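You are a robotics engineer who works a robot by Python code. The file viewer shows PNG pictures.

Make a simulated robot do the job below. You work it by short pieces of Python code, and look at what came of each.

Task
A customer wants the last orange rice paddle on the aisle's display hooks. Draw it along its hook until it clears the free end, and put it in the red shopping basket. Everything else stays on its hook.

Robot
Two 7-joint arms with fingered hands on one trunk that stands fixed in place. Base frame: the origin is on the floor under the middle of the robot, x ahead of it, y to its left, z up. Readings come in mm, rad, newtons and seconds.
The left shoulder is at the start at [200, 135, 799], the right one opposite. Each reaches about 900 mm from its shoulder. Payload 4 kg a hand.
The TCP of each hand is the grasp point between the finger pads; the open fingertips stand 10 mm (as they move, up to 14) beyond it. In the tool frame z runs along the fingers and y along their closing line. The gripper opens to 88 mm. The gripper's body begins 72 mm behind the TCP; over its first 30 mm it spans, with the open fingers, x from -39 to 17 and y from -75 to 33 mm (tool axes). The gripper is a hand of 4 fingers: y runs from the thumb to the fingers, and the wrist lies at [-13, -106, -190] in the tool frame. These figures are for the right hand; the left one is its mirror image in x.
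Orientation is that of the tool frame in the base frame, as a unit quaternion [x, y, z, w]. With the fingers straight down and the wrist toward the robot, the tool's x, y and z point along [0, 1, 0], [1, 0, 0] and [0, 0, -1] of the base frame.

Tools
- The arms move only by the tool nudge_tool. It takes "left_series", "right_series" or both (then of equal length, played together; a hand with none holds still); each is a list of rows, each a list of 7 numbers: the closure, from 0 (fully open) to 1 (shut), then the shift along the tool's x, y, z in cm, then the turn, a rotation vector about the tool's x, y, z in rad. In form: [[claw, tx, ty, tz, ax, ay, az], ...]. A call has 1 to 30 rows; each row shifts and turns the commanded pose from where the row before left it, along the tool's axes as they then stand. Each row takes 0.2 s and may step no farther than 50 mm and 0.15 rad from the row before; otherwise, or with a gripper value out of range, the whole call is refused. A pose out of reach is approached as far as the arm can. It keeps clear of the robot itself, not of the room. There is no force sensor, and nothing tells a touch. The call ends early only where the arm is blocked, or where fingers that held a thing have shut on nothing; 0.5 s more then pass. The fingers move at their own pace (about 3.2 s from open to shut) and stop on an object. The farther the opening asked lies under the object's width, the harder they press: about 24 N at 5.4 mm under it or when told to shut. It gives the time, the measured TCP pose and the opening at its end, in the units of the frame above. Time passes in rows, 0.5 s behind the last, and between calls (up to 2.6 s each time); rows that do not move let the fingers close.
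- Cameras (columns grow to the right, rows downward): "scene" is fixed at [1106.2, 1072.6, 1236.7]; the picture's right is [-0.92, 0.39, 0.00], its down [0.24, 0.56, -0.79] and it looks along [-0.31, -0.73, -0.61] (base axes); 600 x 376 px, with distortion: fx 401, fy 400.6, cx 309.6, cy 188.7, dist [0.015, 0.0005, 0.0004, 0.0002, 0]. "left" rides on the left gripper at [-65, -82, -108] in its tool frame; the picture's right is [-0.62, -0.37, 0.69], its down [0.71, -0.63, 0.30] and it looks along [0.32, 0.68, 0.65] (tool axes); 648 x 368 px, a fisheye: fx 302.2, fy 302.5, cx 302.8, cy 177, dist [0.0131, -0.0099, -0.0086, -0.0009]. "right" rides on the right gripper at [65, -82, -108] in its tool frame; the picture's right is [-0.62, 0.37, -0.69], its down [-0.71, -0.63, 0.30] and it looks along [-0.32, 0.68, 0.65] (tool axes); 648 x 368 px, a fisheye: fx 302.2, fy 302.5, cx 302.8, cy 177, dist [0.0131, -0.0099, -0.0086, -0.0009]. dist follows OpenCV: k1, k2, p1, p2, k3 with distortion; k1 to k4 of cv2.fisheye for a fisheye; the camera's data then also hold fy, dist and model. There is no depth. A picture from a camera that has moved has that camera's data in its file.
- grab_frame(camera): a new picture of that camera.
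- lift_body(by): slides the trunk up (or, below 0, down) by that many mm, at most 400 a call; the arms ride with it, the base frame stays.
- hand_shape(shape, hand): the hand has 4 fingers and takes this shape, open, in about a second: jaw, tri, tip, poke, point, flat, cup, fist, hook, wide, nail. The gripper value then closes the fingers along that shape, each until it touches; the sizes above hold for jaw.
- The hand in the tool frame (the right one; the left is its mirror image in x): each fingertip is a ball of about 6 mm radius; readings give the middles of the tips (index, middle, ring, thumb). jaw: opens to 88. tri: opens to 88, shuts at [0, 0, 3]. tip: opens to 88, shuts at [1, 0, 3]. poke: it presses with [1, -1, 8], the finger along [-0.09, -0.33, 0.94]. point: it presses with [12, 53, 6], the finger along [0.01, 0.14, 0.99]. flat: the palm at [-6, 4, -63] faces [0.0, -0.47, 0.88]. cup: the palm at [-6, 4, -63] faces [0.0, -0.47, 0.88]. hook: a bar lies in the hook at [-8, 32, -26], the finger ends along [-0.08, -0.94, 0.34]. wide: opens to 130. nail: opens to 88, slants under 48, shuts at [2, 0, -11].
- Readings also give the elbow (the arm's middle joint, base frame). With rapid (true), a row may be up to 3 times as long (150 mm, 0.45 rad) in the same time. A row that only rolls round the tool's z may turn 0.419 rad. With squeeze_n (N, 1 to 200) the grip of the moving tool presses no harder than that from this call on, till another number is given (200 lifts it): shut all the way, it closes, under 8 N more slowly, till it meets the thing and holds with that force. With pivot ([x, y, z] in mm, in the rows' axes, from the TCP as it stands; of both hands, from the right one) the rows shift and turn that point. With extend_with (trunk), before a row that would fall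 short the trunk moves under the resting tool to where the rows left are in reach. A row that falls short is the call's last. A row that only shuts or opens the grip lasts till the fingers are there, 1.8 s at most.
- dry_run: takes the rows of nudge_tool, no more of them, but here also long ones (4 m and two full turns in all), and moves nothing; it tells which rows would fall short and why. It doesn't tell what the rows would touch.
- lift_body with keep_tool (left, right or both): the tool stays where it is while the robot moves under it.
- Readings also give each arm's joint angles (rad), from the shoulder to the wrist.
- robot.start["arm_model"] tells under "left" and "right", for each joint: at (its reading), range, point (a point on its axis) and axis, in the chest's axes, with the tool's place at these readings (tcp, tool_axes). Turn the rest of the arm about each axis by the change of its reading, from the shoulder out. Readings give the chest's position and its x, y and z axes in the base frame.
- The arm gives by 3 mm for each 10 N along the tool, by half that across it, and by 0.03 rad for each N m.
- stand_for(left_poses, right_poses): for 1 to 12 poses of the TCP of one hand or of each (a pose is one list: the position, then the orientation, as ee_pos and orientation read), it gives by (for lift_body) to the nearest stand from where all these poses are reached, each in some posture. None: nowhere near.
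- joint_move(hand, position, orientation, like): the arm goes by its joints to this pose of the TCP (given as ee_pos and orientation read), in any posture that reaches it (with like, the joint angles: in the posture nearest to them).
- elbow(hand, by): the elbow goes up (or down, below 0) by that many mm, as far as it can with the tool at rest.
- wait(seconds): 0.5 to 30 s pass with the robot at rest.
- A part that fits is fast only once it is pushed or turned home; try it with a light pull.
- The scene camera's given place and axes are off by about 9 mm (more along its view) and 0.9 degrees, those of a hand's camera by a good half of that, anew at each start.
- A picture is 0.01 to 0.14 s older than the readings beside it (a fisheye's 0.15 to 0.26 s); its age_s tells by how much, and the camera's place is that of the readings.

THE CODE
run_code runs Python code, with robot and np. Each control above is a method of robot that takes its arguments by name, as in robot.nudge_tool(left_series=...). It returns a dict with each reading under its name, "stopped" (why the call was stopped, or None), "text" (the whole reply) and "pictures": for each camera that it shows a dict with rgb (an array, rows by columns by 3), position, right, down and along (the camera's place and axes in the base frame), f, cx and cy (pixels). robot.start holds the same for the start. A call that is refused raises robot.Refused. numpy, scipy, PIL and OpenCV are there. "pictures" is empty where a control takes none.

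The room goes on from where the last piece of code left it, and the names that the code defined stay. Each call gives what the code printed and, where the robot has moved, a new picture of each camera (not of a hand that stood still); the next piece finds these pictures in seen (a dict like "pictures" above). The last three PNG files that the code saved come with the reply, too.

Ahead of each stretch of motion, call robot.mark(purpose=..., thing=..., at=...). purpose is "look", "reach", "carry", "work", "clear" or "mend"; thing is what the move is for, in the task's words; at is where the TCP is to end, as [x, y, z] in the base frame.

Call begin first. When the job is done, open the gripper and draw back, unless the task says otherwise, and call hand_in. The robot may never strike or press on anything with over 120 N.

Request:
begin()

```text
The code runs in /workdir/runs/start0.
clock: 0.0
left_ee_pos: [603.2, 207.6, 722.1]
left_orientation: [0.707, 0.707, 0.0, -0.001]
left_grip_width: 87.6
left_shape: jaw
left_fingertips: [[-5.1, 48.5, 1.7], [8.8, 50.0, 3.1], [23.6, 50.3, 0.1], [0.2, -48.9, 0.0]]
left_joint angles: [0.398, 0.155, 0.124, 2.365, 1.59, 0.148, -1.822]
left_elbow: [288.3, 167.3, 1146.4]
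right_ee_pos: [516.8, -185.7, 783.6]
right_orientation: [0.707, 0.707, -0.001, -0.001]
right_grip_width: 87.9
right_shape: jaw
right_fingertips: [[4.8, 48.8, 2.2], [-8.6, 51.0, 3.0], [-22.6, 49.9, 0.8], [0.3, -50.2, 0.9]]
right_joint angles: [-0.127, -0.243, -0.368, 2.52, 0.302, 0.23, -0.531]
right_elbow: [148.8, -153.0, 1154.5]
trunk travel left (down, up): [-254.0, 516.0]
chest position: [201.2, -1.4, 798.9]
chest axes: [[1.0, 0.0, -0.0011], [0.0, 1.0, 0.0], [0.0011, 0.0, 1.0]]
at 0 s; pictures: scene, right, left
```

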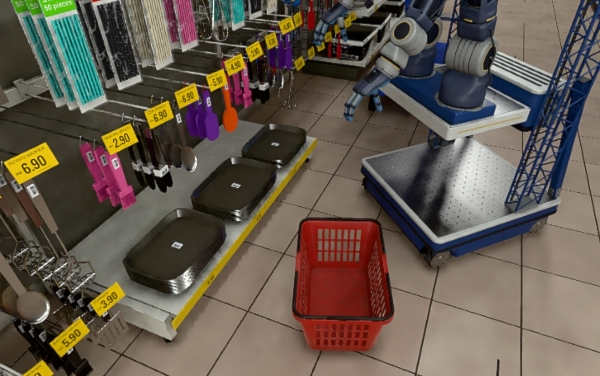

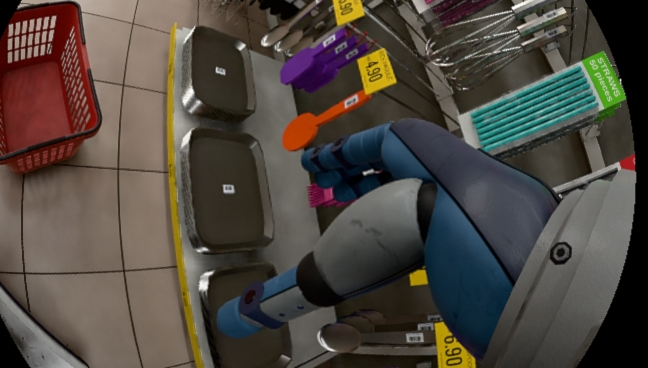

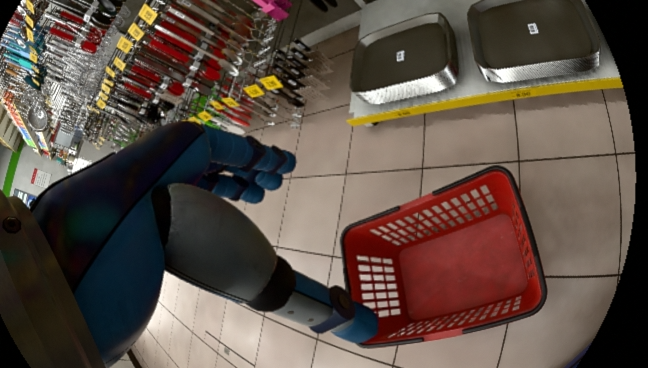

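```python
import cv2, json
from PIL import Image
S=robot.start
print(S.keys())
for k,p in S['pictures'].items():
    print(k,{a:(b if a!='rgb' else b.shape) for a,b in p.items()})
print(S['arm_model'])
def crop(p,box,s,name):
    im=Image.fromarray(p['rgb']).crop(box)
    im=im.resize((im.width*s,im.height*s),Image.BICUBIC); im.save(name)
P0=S['pictures']
crop(P0['scene'],(150,20,330,160),6,'a.png')
crop(P0['right'],(250,0,480,220),5,'b.png')
crop(P0['scene'],(0,0,600,376),2,'c.png')
```

```text
dict_keys(['stopped', 'text', 'clock', 'left_ee_pos', 'left_orientation', 'left_grip_width', 'left_shape', 'left_fingertips', 'left_joint angles', 'left_elbow', 'right_ee_pos', 'right_orientation', 'right_grip_width', 'right_shape', 'right_fingertips', 'right_joint angles', 'right_elbow', 'trunk travel left (down, up)', 'chest position', 'chest axes', 'pictures', 'arm_model'])
scene {'position': array([1106.2, 1072.6, 1236.7]), 'right': array([-0.9222,  0.3867,  0.    ]), 'down': array([ 0.2362,  0.5632, -0.7919]), 'along': array([-0.3062, -0.7303, -0.6107]), 'f': 401.0, 'cx': 309.6, 'cy': 188.7, 'fy': 400.6, 'dist': array([0.015 , 0.0005, 0.0004, 0.0002, 0.    ]), 'model': 'radial', 'age_s': 0.126, 'rgb': (376, 600, 3)}
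right {'position': array([ 434.7, -123.1,  891.9]), 'right': array([ 0.3686, -0.619 ,  0.6934]), 'down': array([-0.6298, -0.7149, -0.3035]), 'along': array([ 0.6837, -0.325 , -0.6534]), 'f': 302.2, 'cx': 302.8, 'cy': 177.0, 'fy': 302.5, 'dist': array([ 0.0131, -0.0099, -0.0086, -0.0009]), 'model': 'fisheye', 'age_s': 0.206, 'rgb': (368, 648, 3)}
left {'position': array([522.2, 140.8, 829.4]), 'right': array([-0.3695, -0.6192, -0.6929]), 'down': array([-0.6301,  0.715 , -0.3028]), 'along': array([ 0.6829,  0.3247, -0.6544]), 'f': 302.2, 'cx': 302.8, 'cy': 177.0, 'fy': 302.5, 'dist': array([ 0.0131, -0.0099, -0.0086, -0.0009]), 'model': 'fisheye', 'age_s': 0.189, 'rgb': (368, 648, 3)}
{'left': {'at': [0.39741, 0.15568, 0.12427, 2.36422, 1.58947, 0.14835, -1.82247], 'range': [[-2.16421, 2.16421], [-1.46608, 2.05949], [-2.56563, 2.56563], [0.03491, 2.56563], [-2.86234, 2.86234], [-2.00713, 2.00713], [-3.00197, 3.00197]], 'point': [[-0.7, 135.0, -149.5], [-0.9, 135.0, 0.5], [14.4, 141.5, 107.3], [85.5, 166.4, 351.0], [172.2, 189.6, 289.6], [295.4, 220.7, 113.3], [337.6, 220.7, 57.4]], 'axis': [[-0.0011, 0.0, 1.0], [-0.387, 0.9221, -0.0004], [-0.1418, -0.06, -0.9881], [-0.2711, 0.9624, -0.0195], [-0.5667, -0.1432, 0.8114], [-0.7729, -0.249, -0.5837], [-0.6027, -0.0001, 0.798]], 'slides': [False, False, False, False, False, False, False], 'tcp': [401.5, 208.1, -76.4], 'tool_axes': [[0.0, 1.0, 0.0001], [1.0, 0.0, 0.0011], [0.0011, 0.0001, -1.0]]}, 'right': {'at': [-0.12793, -0.24225, -0.36826, 2.52026, 0.30177, 0.23038, -0.53075], 'range': [[-2.16421, 2.16421], [-1.46608, 2.05949], [-2.56563, 2.56563], [0.03491, 2.56563], [-2.86234, 2.86234], [-2.00713, 2.00713], [-3.00197, 3.00197]], 'point': [[-0.7, -135.0, -149.5], [-0.9, -135.0, 0.5], [-26.7, -138.3, 105.4], [-52.1, -155.0,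 358.6], [47.2, -174.8, 319.0], [208.9, -199.9, 175.9], [251.1, -199.9, 120.1]], 'axis': [[0.0011, 0.0, -1.0], [-0.1276, 0.9918, -0.0001], [-0.239, -0.0306, 0.9705], [0.2275, 0.9699, 0.0866], [0.7439, -0.1157, -0.6582], [0.404, 0.8624, 0.305], [0.6026, -0.0001, -0.798]], 'slides': [False, False, False, False, False, False, False], 'tcp': [315.0, -187.3, -13.8], 'tool_axes': [[0.0002, 1.0, 0.0], [1.0, -0.0002, 0.001], [0.001, 0.0, -1.0]]}}
at 0 s; pictures: a.png, b.png, c.png
```

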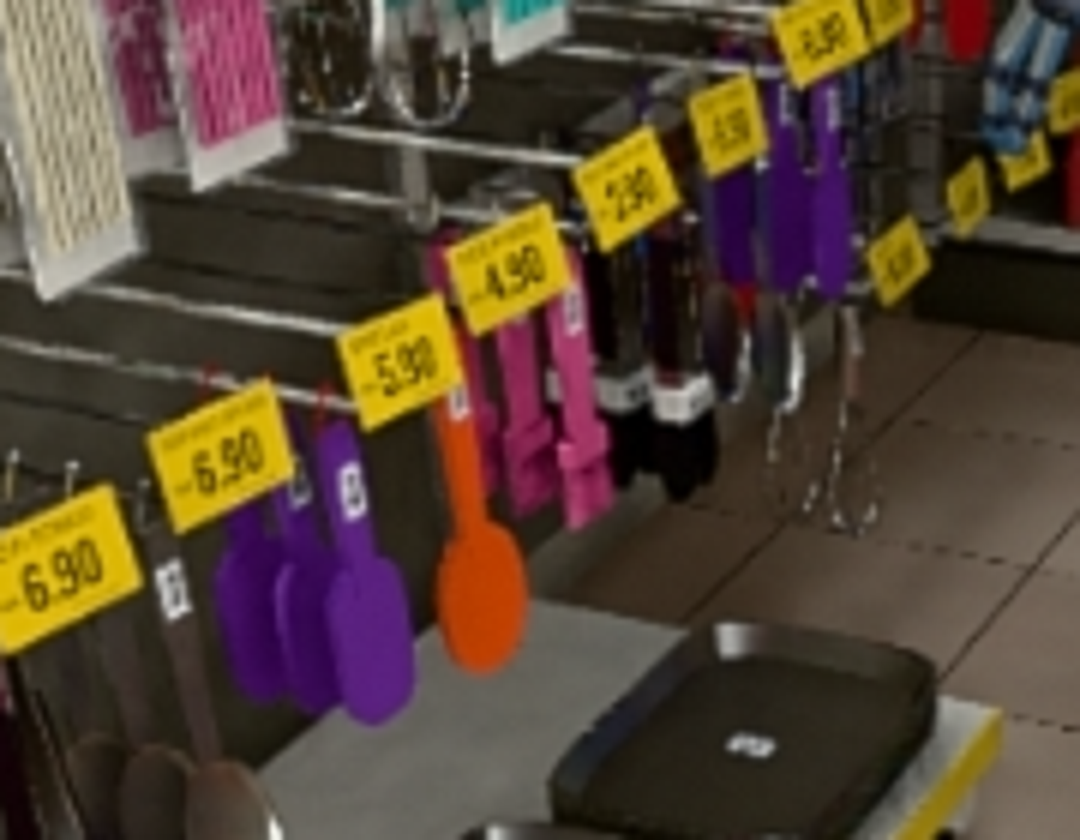

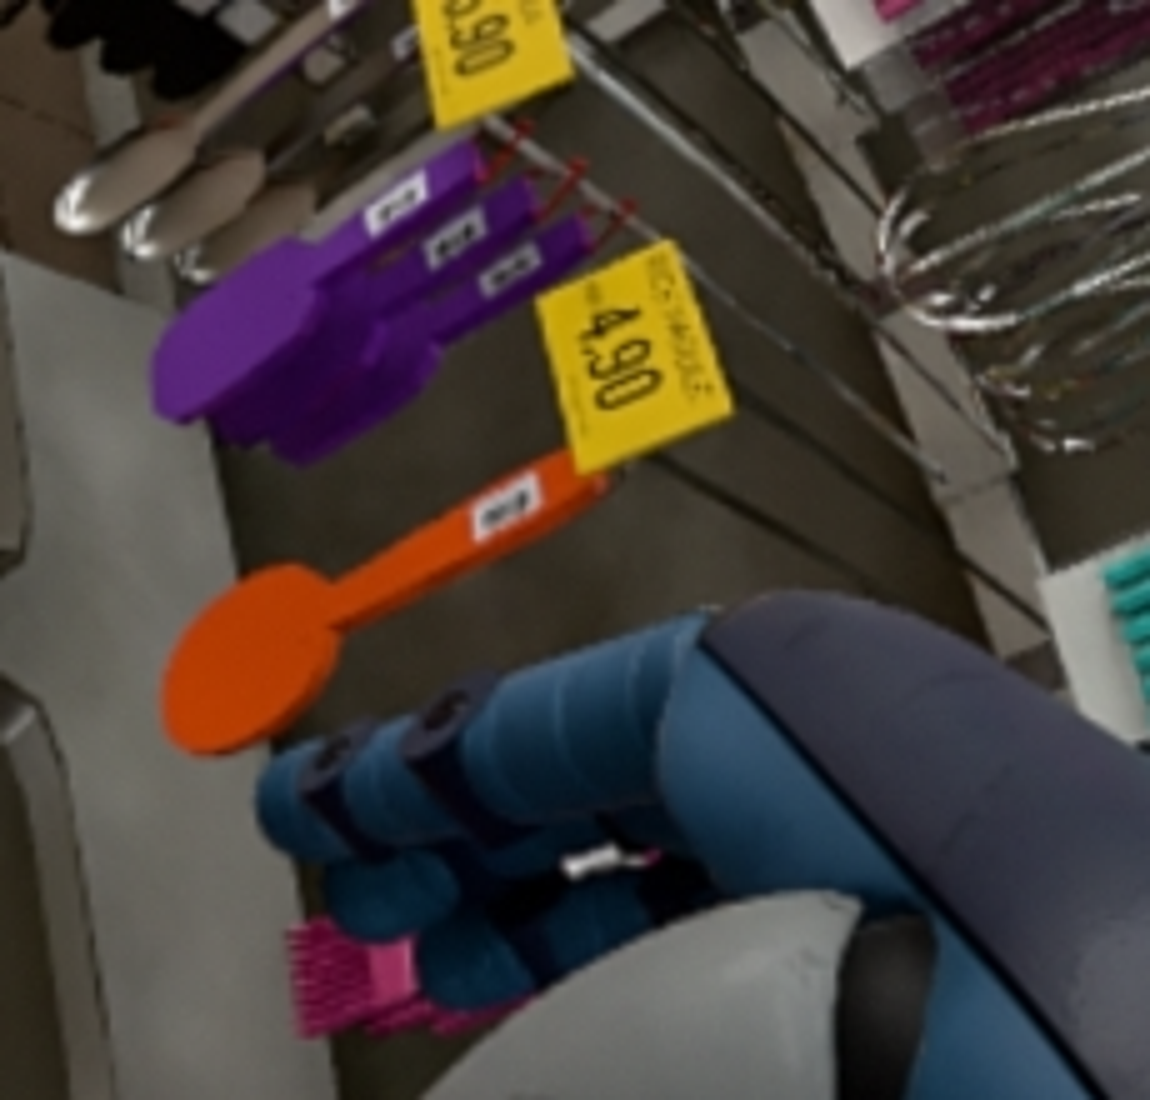

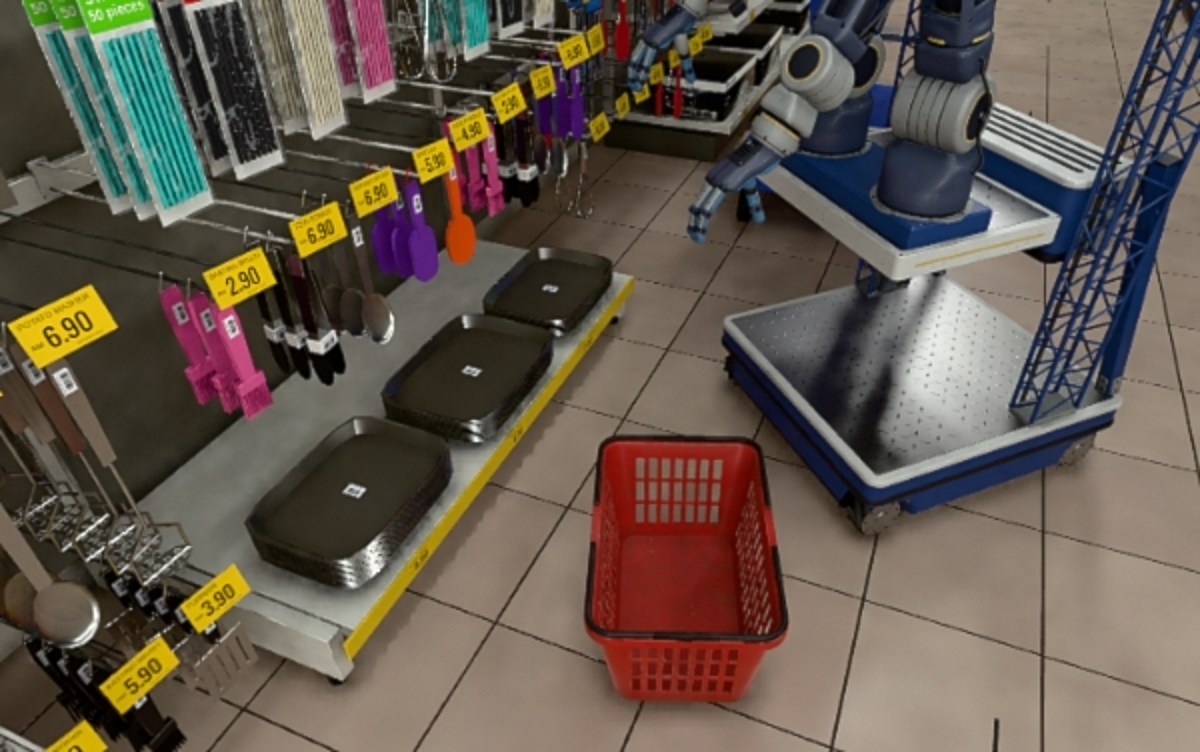

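```python
from scipy.spatial.transform import Rotation as Rot
np.set_printoptions(precision=3,suppress=True)
def KD(p): return np.array([[p['f'],0,p['cx']],[0,p['fy'],p['cy']],[0,0,1.]]),np.array(p['dist'],float)
def CR(p): return np.stack([p['right'],p['down'],p['along']],1)
def ray(p,uv):
    K,D=KD(p); a=np.array(uv,float).reshape(1,1,2)
    n=cv2.fisheye.undistortPoints(a,K,D) if p['model']=='fisheye' else cv2.undistortPoints(a,K,D)
    d=CR(p)@np.array([*n.ravel(),1]); return np.array(p['position'],float),d/np.linalg.norm(d)
def proj(p,X):
    K,D=KD(p); X=np.atleast_2d(np.array(X,float)); c=(X-p['position'])@CR(p)
    if p['model']=='fisheye':
        r=np.hypot(c[:,0],c[:,1]); th=np.arctan2(r,c[:,2]); td=th*(1+D[0]*th**2+D[1]*th**4+D[2]*th**6+D[3]*th**8)
        return np.stack([K[0,0]*td*c[:,0]/r+K[0,2],K[1,1]*td*c[:,1]/r+K[1,2]],1)
    return cv2.projectPoints(c,np.zeros(3),np.zeros(3),K,D)[0].reshape(-1,2)
def tri(*obs):
    A=np.zeros((3,3));b=np.zeros(3);rs=[ray(p,uv) for p,uv in obs]
    for o,d in rs:
        M=np.eye(3)-np.outer(d,d);A+=M;b+=M@o
    X=np.linalg.solve(A,b)
    return X,[round(float(np.linalg.norm(np.cross(X-o,d))),1) for o,d in rs]
def onz(p,uv,z):
    o,d=ray(p,uv); return o+d*(z-o[2])/d[2]
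sc,rc,lc=P0['scene'],P0['right'],P0['left']
fs=lambda x,y:(150+(x+.5)/6-.5,20+(y+.5)/6-.5)
fr=lambda x,y:(250+(x+.5)/5-.5,(y+.5)/5-.5)
print('blade c',tri((sc,fs(482,597)),(rc,fr(250,658))))
print('blade bottom',tri((sc,fs(487,673)),(rc,fr(175,725))))
print('neck',tri((sc,fs(472,520)),(rc,fr(335,608))))
print('label',tri((sc,fs(457,397)),(rc,fr(506,508))))
print('tag 4.90 c',tri((sc,fs(508,268)),(rc,fr(634,352))))
for a,b in [((443,250),(670,240)),((549,201),(735,410)),((574,283),(580,473)),((474,336),(535,290))]:
    print('corner',tri((sc,fs(*a)),(rc,fr(*b))))
print('tag 5.90',tri((sc,fs(464,380)),(rc,fr(440,129))),tri((sc,fs(440,292)),(rc,fr(575,78))))
print('purple label',tri((sc,fs(352,490)),(rc,fr(396,203))))
print('purple bottom',tri((sc,fs(378,724)),(rc,fr(157,400))))
crop(lc,(320,140,570,368),4,'a.png');crop(sc,(270,200,420,360),6,'b.png');crop(rc,(0,0,130,200),5,'c.png')
```

```text
blade c (array([ 867.768, -240.183,  549.599]), [0.6, 0.6])
blade bottom (array([ 870.381, -248.63 ,  494.92 ]), [0.9, 0.9])
neck (array([ 866.222, -240.304,  597.497]), [3.2, 3.2])
label (array([ 866.017, -239.044,  674.799]), [2.6, 2.6])
tag 4.90 c (array([ 834.298, -209.402,  754.134]), [3.7, 3.7])
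corner (array([ 870.705, -193.932,  772.678]), [5.3, 5.3])
corner (array([ 803.288, -229.168,  779.688]), [4.2, 4.2])
corner (array([ 795.5  , -222.013,  735.853]), [3.7, 3.7])
corner (array([ 862.313, -183.932,  729.764]), [3.5, 3.5])
tag 5.90 (array([ 881.009, -128.928,  729.488]), [3.4, 3.4]) (array([ 885.435, -139.497,  772.764]), [3.8, 3.8])
purple label (array([ 945.489, -141.689,  674.266]), [2.9, 2.9])
purple bottom (array([ 952.83 , -147.436,  531.467]), [0.7, 0.7])
at 0 s; pictures: a.png, b.png, c.png
```

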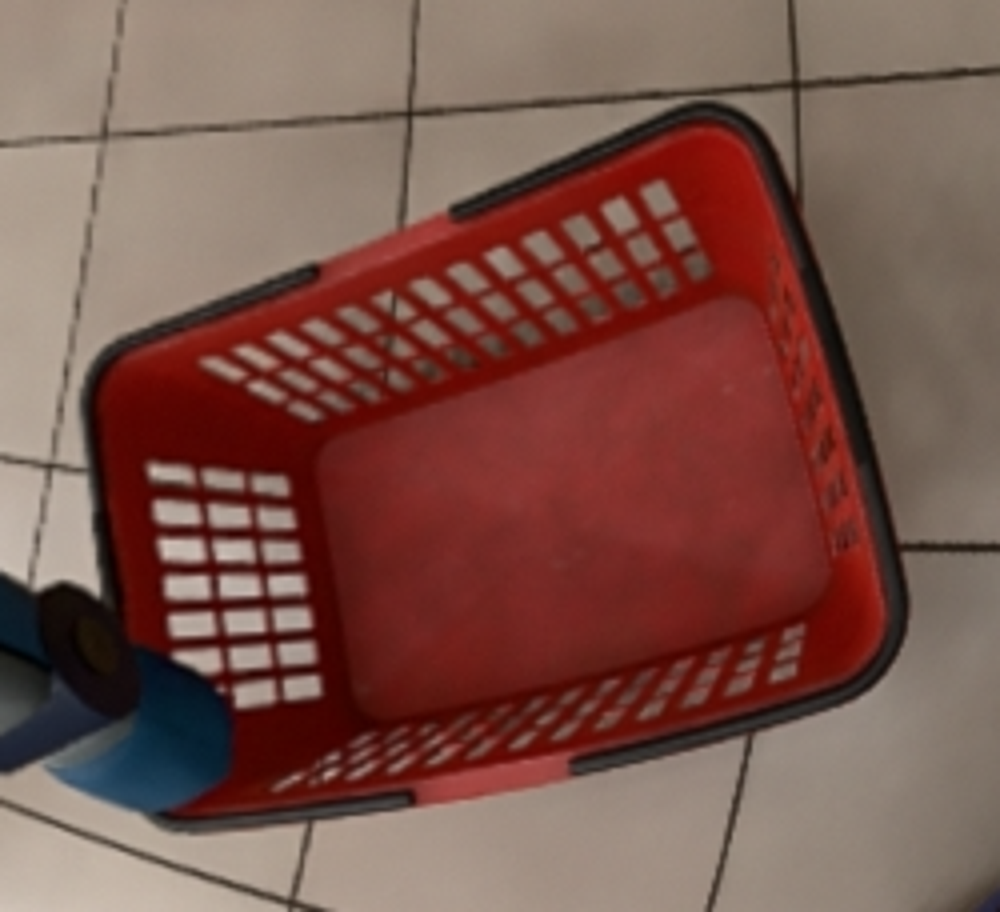

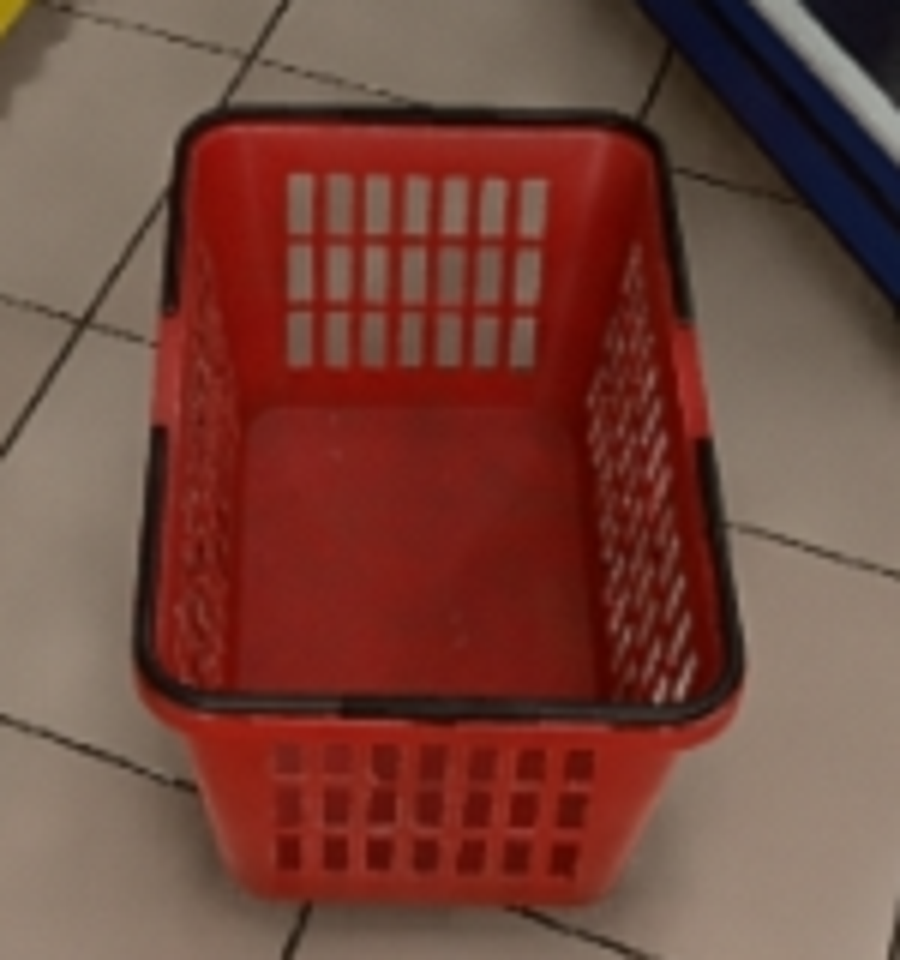

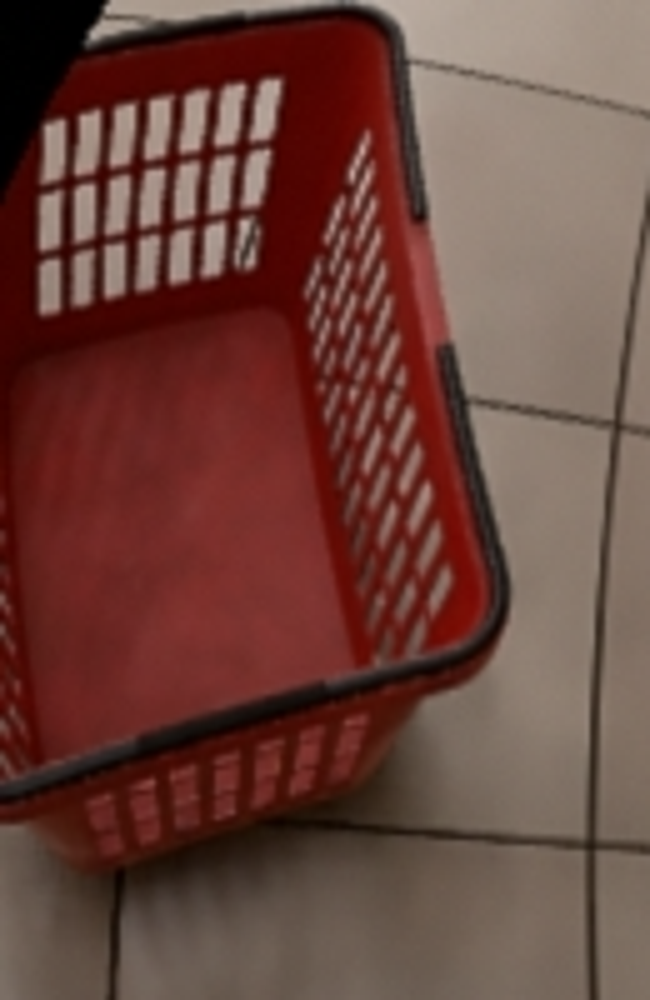

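```python
fl=lambda x,y:(320+(x+.5)/4-.5,140+(y+.5)/4-.5)
fs2=lambda x,y:(270+(x+.5)/6-.5,200+(y+.5)/6-.5)
fr2=lambda x,y:((x+.5)/5-.5,(y+.5)/5-.5)
print('handle ends')
print(tri((lc,fl(452,212)),(sc,fs2(170,315)),(rc,fr2(447,345))))
print(tri((lc,fl(318,270)),(sc,fs2(158,427)),(rc,fr2(420,220))))
print(tri((lc,fl(572,767)),(sc,fs2(685,322))))
print(tri((lc,fl(413,800)),(sc,fs2(704,437))))
print('corners')
print(tri((lc,fl(735,112)),(sc,fs2(190,125)),(rc,fr2(497,630))))
print(tri((lc,fl(890,665)),(sc,fs2(650,130))))
print(tri((lc,fl(100,365)),(sc,fs2(155,690)),(rc,fr2(385,18))))
print('floor of basket',[onz(lc,fl(*q),5) for q in [(322,440),(755,298),(828,600),(365,715)]])
# tile lines
for q in [(535,720),(600,430),(700,300),(770,205)]:
    print(onz(sc,(q[0]/2,q[1]/2),0))
print('tile',onz(lc,fl(105,135),0),onz(lc,fl(411,113),0),onz(lc,fl(795,85),0))
print('tile r',onz(rc,(120,168),0),onz(rc,(124,272),0),onz(rc,(24,273),0))
print('strip',tri((sc,(174,328)),(lc,(348,122)),(rc,(175,23))))
crop(rc,(330,30,480,150),8,'a.png');crop(sc,(190,35,270,135),10,'b.png');crop(rc,(0,0,648,368),2,'c.png')
```

```text
handle ends
(array([791.15 , 192.356, 254.585]), [10.1, 11.6, 2.1])
(array([824.543, 266.243, 253.544]), [9.5, 9.1, 1.8])
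(array([534.115, 311.92 , 255.166]), [12.0, 12.0])
(array([567.252, 386.642, 254.963]), [11.6, 11.6])
corners
(array([719.43 ,  54.763, 254.696]), [6.2, 7.0, 1.2])
(array([474.513, 170.472, 258.944]), [12.8, 12.8])
(array([884.673, 410.889, 247.418]), [11.2, 11.4, 0.4])
floor of basket [array([861.35, 392.74,   5.  ]), array([712.598,  93.203,   5.   ]), array([530.79 , 181.007,   5.   ]), array([673.572, 481.371,   5.   ])]
[964.04  380.326   0.   ]
[ 604.901 -238.572    0.   ]
[ 129.509 -653.812    0.   ]
[ -382.346 -1113.886     0.   ]
tile [1227.019  392.034    0.   ] [1009.718  179.659    0.   ] [794.5  -31.21   0.  ]
tile r [793.682 -23.11   -0.   ] [ 573.312 -236.055    0.   ] [363.371 -22.071   0.   ]
strip (array([1221.222,  243.871,  155.527]), [15.3, 13.2, 3.2])
at 0 s; pictures: a.png, b.png, c.png
```

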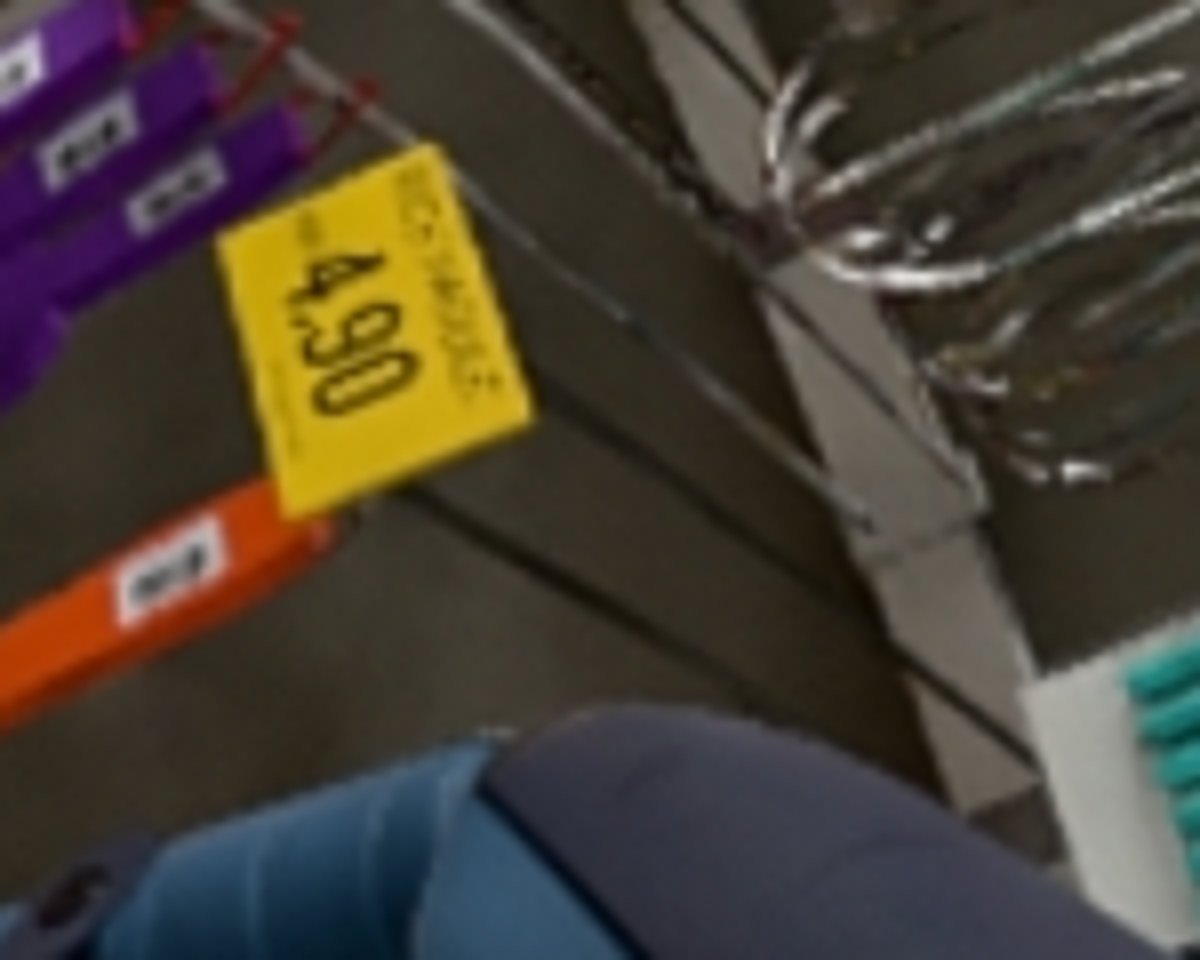

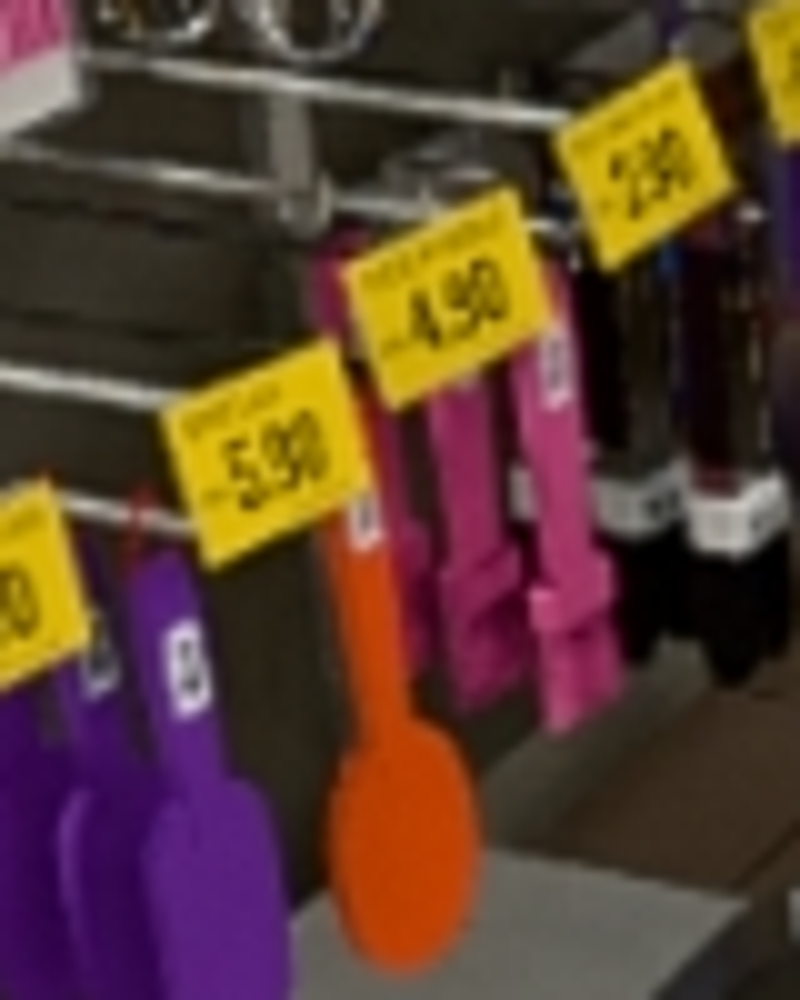

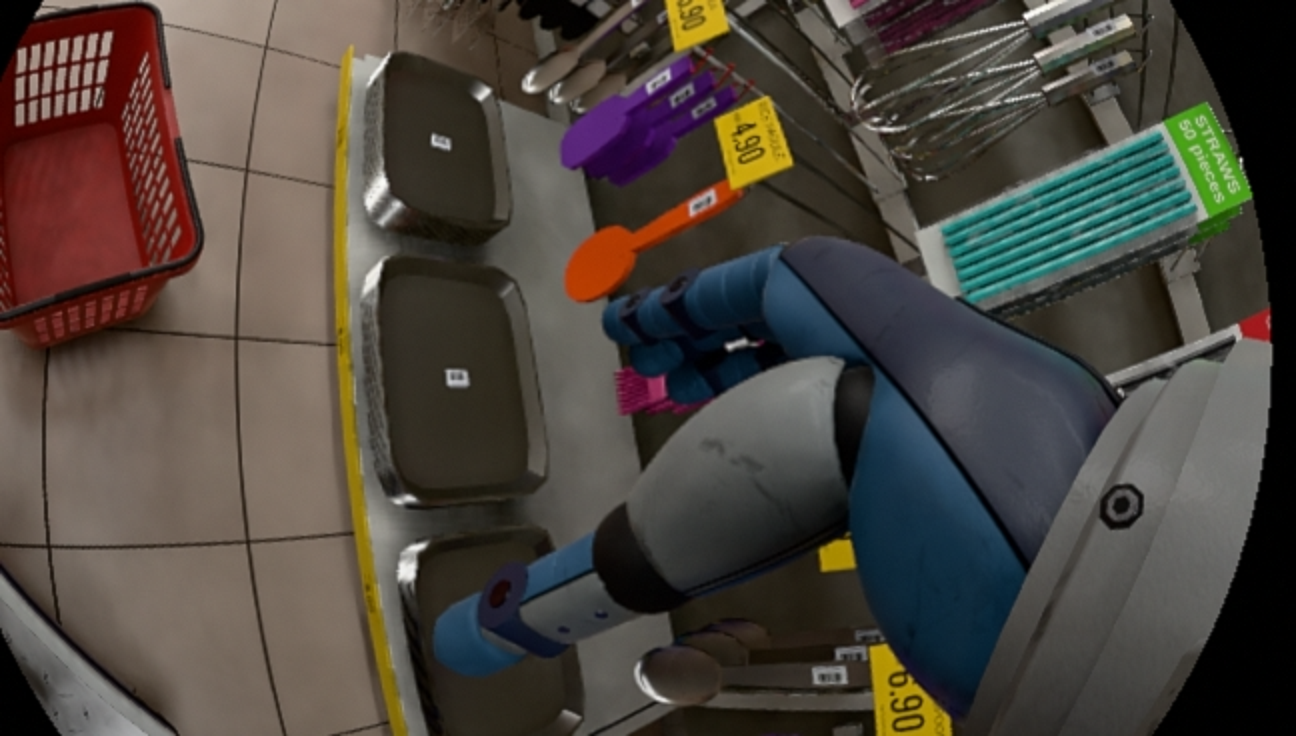

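```python
from scipy.spatial.transform import Slerp
ang=np.radians(44.3)
s=np.array([np.cos(ang),np.sin(ang),0]); u=np.array([-np.sin(ang),np.cos(ang),0]); ez=np.array([0,0,1.])
Rg=Rot.from_matrix(np.stack([-ez,s,-u],1))
def pose(r,h='left'): return np.array(r[h+'_ee_pos'],float),Rot.from_quat(r[h+'_orientation'])
def rows_from(p0,R0,poses,cl):
    rows=[];p,R=p0,R0
    cl=np.broadcast_to(cl,len(poses))
    for (q,Q),c in zip(poses,cl):
        rows.append([float(c),*(R.inv().apply(q-p)/10).tolist(),*(R.inv()*Q).as_rotvec().tolist()]);p,R=q,Q
    return rows
def ease(n,a=0.25):
    t=(np.arange(n)+.5)/n; v=np.minimum(1,np.minimum(t,1-t)/a); return np.cumsum(v)/v.sum()
def line(p0,R0,p1,R1,n):
    sl=Slerp([0,1],Rot.concatenate([R0,R1]))
    return [(p0+(p1-p0)*t,sl(min(1,t))) for t in ease(n)]
def fk(q,h='left',chest=None):
    m=S['arm_model'][h]; pts=np.array(m['point'],float); ax=np.array(m['axis'],float); tcp=np.array(m['tcp'],float); T=np.array(m['tool_axes'],float)
    for i in range(7):
        r=Rot.from_rotvec(ax[i]/np.linalg.norm(ax[i])*(q[i]-m['at'][i])); o=pts[i].copy()
        pts[i+1:]=r.apply(pts[i+1:]-o)+o if i<6 else pts[i+1:]
        if i<6: ax[i+1:]=r.apply(ax[i+1:])
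        tcp=r.apply(tcp-o)+o; T=r.apply(T)
    c=np.array(S['chest position'] if chest is None else chest)
    return pts+c,tcp+c,T.T
G0=np.array([866.5,-239.5,645.])
pre=G0+u*125
p0,R0=pose(S)
rows=rows_from(p0,R0,line(p0,R0,pre,Rg,17),np.linspace(0,0.3,17))
print(np.abs(np.array(rows)).max(0))
d=robot.dry_run(left_series=rows); print(d['text'])
d=robot.dry_run(left_series=rows+[[0.3,0,0,12.5,0,0,0]]); print(d['text']); print(d.keys())
Rb=Rot.from_quat([.7071,.7071,0,0])
print(robot.stand_for(left_poses=[[*G0,*Rg.as_quat()],[700,280,25,*Rb.as_quat()]])['text'])
```

```text
[0.3   2.701 1.047 3.086 0.047 0.116 0.047]
left hand would fall short: row 10, 11, 12, 13, 14, 15, 16, 17 (row 10: joint 5 at its end (1 is at the shoulder); short by 5.0 mm and 0.017 rad; another posture of the arm reaches the last pose; with extend_with the robot looks for a place from which the rows are in reach)
left fingertips at the last pose, as now bent (base frame): [[815.0, -117.0, 650.0], [816.0, -117.0, 636.0], [814.0, -114.0, 622.0], [744.0, -185.0, 645.0]]
left hand would fall short: row 10, 11, 12, 13, 14, 15, 16, 17, 18 (row 10: joint 5 at its end (1 is at the shoulder); short by 5.0 mm and 0.017 rad; another posture of the arm reaches the last pose; with extend_with the robot looks for a place from which the rows are in reach)
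left fingertips at the last pose, as now bent (base frame): [[902.0, -206.0, 650.0], [904.0, -206.0, 636.0], [902.0, -204.0, 622.0], [831.0, -274.0, 645.0]]
dict_keys(['stopped', 'text', 'left hand would fall short', 'left fingertips at the last pose, as now bent (base frame)', 'pictures'])
by: -200.0
at 0 s; pictures: scene
```

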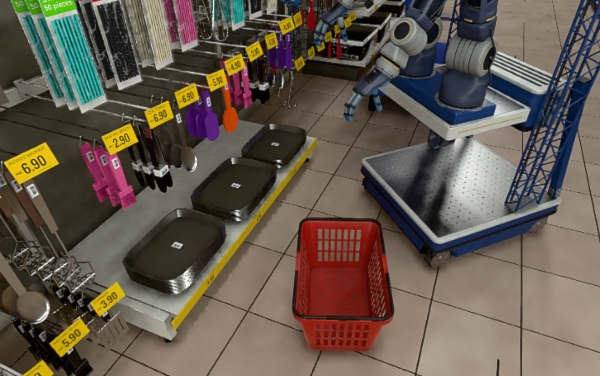

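```python
from scipy.optimize import least_squares
rng=np.array(S['arm_model']['left']['range'])
def ik(p,R,q0,h='left',chest=None,w=1.0):
    q0=np.array(q0,float)
    def f(q):
        pts,t,T=fk(q,h,chest)
        return np.r_[t-p,300*(Rot.from_matrix(T)*R.inv()).as_rotvec(),w*(q-q0)]
    r=least_squares(f,np.clip(q0,rng[:,0]+.01,rng[:,1]-.01),bounds=(rng[:,0],rng[:,1]))
    return r.x,np.linalg.norm(r.fun[:6])
qs=np.array(S['left_joint angles'])
pr,tr,Tr=fk(S['right_joint angles'],'right'); print('right arm',pr,tr)
for seed in [[0,0.6,0,1.8,0,-0.8,0],[0.2,0.6,0.5,1.8,0.5,-0.8,-0.5],[0.4,0.8,0.9,1.8,0.8,-0.8,-0.8],[-0.3,0.6,0,1.8,0,-0.8,0]]:
    q,e=ik(pre,Rg,seed); pts,_,_=fk(q); print('pre',q,round(e,2),'elbow',pts[3],'wrist',pts[5])
    q2,e=ik(G0,Rg,q); pts,_,_=fk(q2); print('  grasp',q2,round(e,2),pts[3])
    ch=np.array(S['chest position'])-[0,0,200]
    q3,e=ik(np.array([700,280,25.]),Rb,q,chest=ch); pts,_,_=fk(q3,chest=ch); print('  basket',q3,round(e,2),pts[3])
```

```text
right arm [[ 200.5   -136.4    649.4  ]
 [ 200.3   -136.4    799.4  ]
 [ 174.419 -139.686  904.28 ]
 [ 148.817 -156.377 1157.461]
 [ 248.143 -176.248 1117.961]
 [ 409.969 -201.465  975.024]
 [ 452.245 -201.506  919.281]] [ 516.336 -188.976  785.466]
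pre [-0.035  1.228  0.632  1.876  0.104 -1.528  0.973] 0.01 elbow [548.708  99.341 892.887] wrist [570.841 -88.171 632.404]
  grasp [-0.21   1.365  0.662  1.347  0.183 -1.224  0.852] 0.0 [546.486  36.671 844.798]
  basket [ 0.123  1.708 -0.325  1.376 -0.486 -0.687  0.527] 0.01 [548.59  188.391 515.757]
pre [ 0.158  1.41   0.904  1.876 -0.068 -1.534  0.683] 0.01 elbow [559.818 161.433 835.09 ] wrist [570.841 -88.168 632.41 ]
  grasp [-0.074  1.505  0.947  1.347  0.01  -1.245  0.624] 0.0 [558.166  76.8   802.036]
  basket [ 0.29   1.67  -0.117  1.376 -0.472 -0.599  0.245] 0.01 [539.355 239.173 527.298]
pre [ 0.286  1.614  1.117  1.876 -0.223 -1.495  0.418] 0.01 elbow [554.538 203.115 768.029] wrist [570.842 -88.164 632.414]
  grasp [ 0.009  1.657  1.186  1.347 -0.147 -1.231  0.419] 0.0 [558.599 102.637 755.073]
  basket [ 0.423  1.666  0.048  1.376 -0.427 -0.534 -0.003] 0.01 [525.14  277.755 528.697]
pre [-0.102  1.186  0.544  1.876  0.153 -1.518  1.056] 0.01 elbow [542.413  79.177 905.695] wrist [570.841 -88.173 632.403]
  grasp [-0.257  1.332  0.573  1.347  0.233 -1.211  0.918] 0.0 [540.939  23.152 854.783]
  basket [ 0.072  1.727 -0.39   1.376 -0.483 -0.715  0.609] 0.01 [549.264 172.713 509.966]
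at 0 s; pictures: none, as the robot has not moved
```

```python
qpre,e=ik(pre,Rg,[0.25,1.5,1.0,1.876,-0.15,-1.5,0.55]); print(qpre)
tag=np.array([834,-209,754.])
def segd(a,b,x):
    t=np.clip((x-a)@(b-a)/((b-a)@(b-a)),0,1); return np.linalg.norm(a+t*(b-a)-x)
rf=[np.array([567,-181,784.]),np.array([467,-186,784.]),np.array([435,-123,892.])]
for t in np.linspace(0,1,11):
    pts,tc,T=fk(qs+(qpre-qs)*t)
    print(round(t,1),tc.round(),'z axis',T[:,2].round(2),'to tags',round((tc-tag)@u),'to right hand',round(min(min(segd(pts[3],pts[5],x),segd(pts[5],tc,x)) for x in rf)))
```

```text
[ 0.227  1.508  1.013  1.876 -0.146 -1.519  0.551]
0.0 [602. 207. 723.] z axis [ 0. -0. -1.] to tags 460 to right hand 338
0.1 [614. 196. 681.] z axis [-0.1   0.04 -0.99] to tags 444 to right hand 322
0.2 [632. 181. 645.] z axis [-0.13  0.07 -0.99] to tags 420 to right hand 307
0.3 [658. 156. 613.] z axis [-0.1   0.08 -0.99] to tags 384 to right hand 293
0.4 [688. 120. 588.] z axis [-0.01  0.04 -1.  ] to tags 337 to right hand 282
0.5 [718.  72. 570.] z axis [ 0.12 -0.05 -0.99] to tags 282 to right hand 258
0.6 [744.  16. 563.] z axis [ 0.26 -0.21 -0.94] to tags 223 to right hand 231
0.7 [764. -42. 569.] z axis [ 0.4  -0.4  -0.83] to tags 168 to right hand 209
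0.8 [776. -94. 586.] z axis [ 0.53 -0.58 -0.62] to tags 123 to right hand 192
0.9 [ 781. -132.  614.] z axis [ 0.63 -0.7  -0.34] to tags 92 to right hand 181
1.0 [ 779. -150.  645.] z axis [ 0.7  -0.72 -0.  ] to tags 80 to right hand 175
at 0 s; pictures: none, as the robot has not moved
```

```python
robot.mark(purpose="reach",thing="orange rice paddle",at=pre.tolist())
r=robot.joint_move(hand='left',position=pre.tolist(),orientation=Rg.as_quat().tolist(),like=qpre.tolist())
print(r['text'])
```

```text
clock: 4.5
left_ee_pos: [780.6, -149.8, 645.1]
left_orientation: [0.274, 0.653, -0.274, 0.651]
left_grip_width: 87.7
left_shape: jaw
left_fingertips: [[-5.1, 48.5, 1.7], [8.8, 50.0, 3.1], [23.6, 50.3, 0.1], [0.2, -48.9, 0.0]]
left_joint angles: [0.215, 1.496, 1.0, 1.873, -0.136, -1.524, 0.567]
left_elbow: [557.6, 181.6, 809.8]
right_ee_pos: [516.7, -185.4, 783.8]
right_orientation: [0.707, 0.707, -0.001, -0.001]
right_grip_width: 87.6
right_shape: jaw
right_fingertips: [[4.8, 48.8, 2.2], [-8.6, 51.0, 3.0], [-22.6, 49.9, 0.8], [0.3, -50.2, 0.9]]
right_joint angles: [-0.136, -0.239, -0.375, 2.525, 0.309, 0.222, -0.538]
right_elbow: [150.4, -156.7, 1159.5]
trunk travel left (down, up): [-254.0, 516.0]
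chest position: [199.9, 1.9, 801.8]
chest axes: [[1.0, 0.0, -0.0014], [0.0, 1.0, 0.0001], [0.0014, -0.0001, 1.0]]
at 4 s; pictures: scene, left
```

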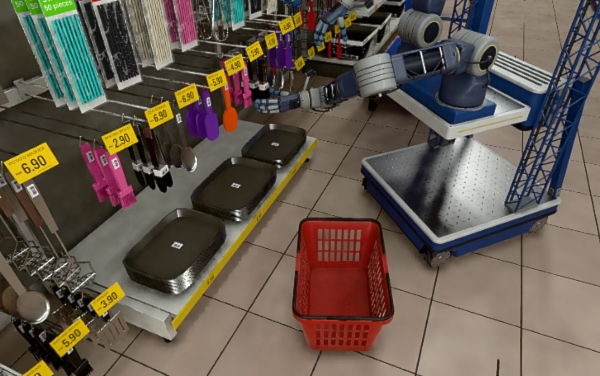

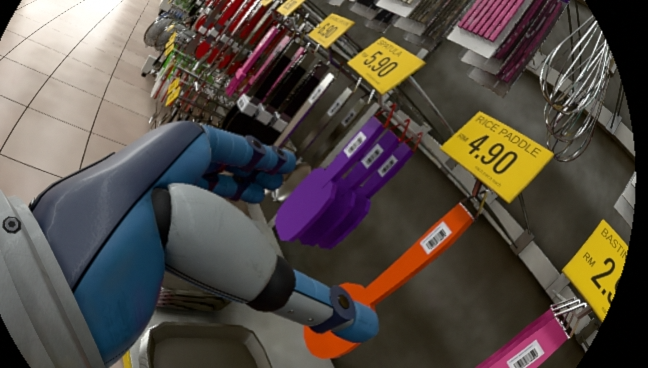

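```python
r1=r
def grab(c,n=6):
    ps=[robot.grab_frame(camera=c)['pictures'][c] for _ in range(n)]
    p=dict(ps[-1]); p['rgb']=np.mean([x['rgb'] for x in ps],0).round().astype(np.uint8); return p
L1=grab('left'); R1=grab('right'); S1=grab('scene')
def rect(p,target,f,W=1000,H=1000,name=None,gam=0.75,up=ez):
    a=np.array(target,float)-p['position'];a/=np.linalg.norm(a); rt=np.cross(a,up);rt/=np.linalg.norm(rt);dn=np.cross(a,rt)
    xx,yy=np.meshgrid(np.arange(W)-W/2,np.arange(H)-H/2)
    D=a*f+xx.reshape(-1,1)*rt+yy.reshape(-1,1)*dn
    m=proj(p,p['position']+D).reshape(H,W,2).astype(np.float32)
    im=cv2.remap(p['rgb'],m[...,0],m[...,1],cv2.INTER_CUBIC); im=(255*(im/255.)**gam).astype(np.uint8)
    if name: Image.fromarray(im).save(name)
    return dict(position=np.array(p['position']),right=rt,down=dn,along=a,f=f,fy=f,cx=W/2,cy=H/2,dist=np.zeros(5),model='radial',rgb=im)
V1=rect(L1,[860,-235,730],2000,name='a.png')
V1b=rect(L1,[866,-239,660],600,name='b.png')
VR1=rect(R1,[860,-235,650],1500,name='c.png')
print(L1['position'],R1['position'])
```

```text
[ 646.1 -131.3  711.3] [ 434.7 -122.8  892.2]
at 4 s; pictures: a.png, b.png, c.png
```

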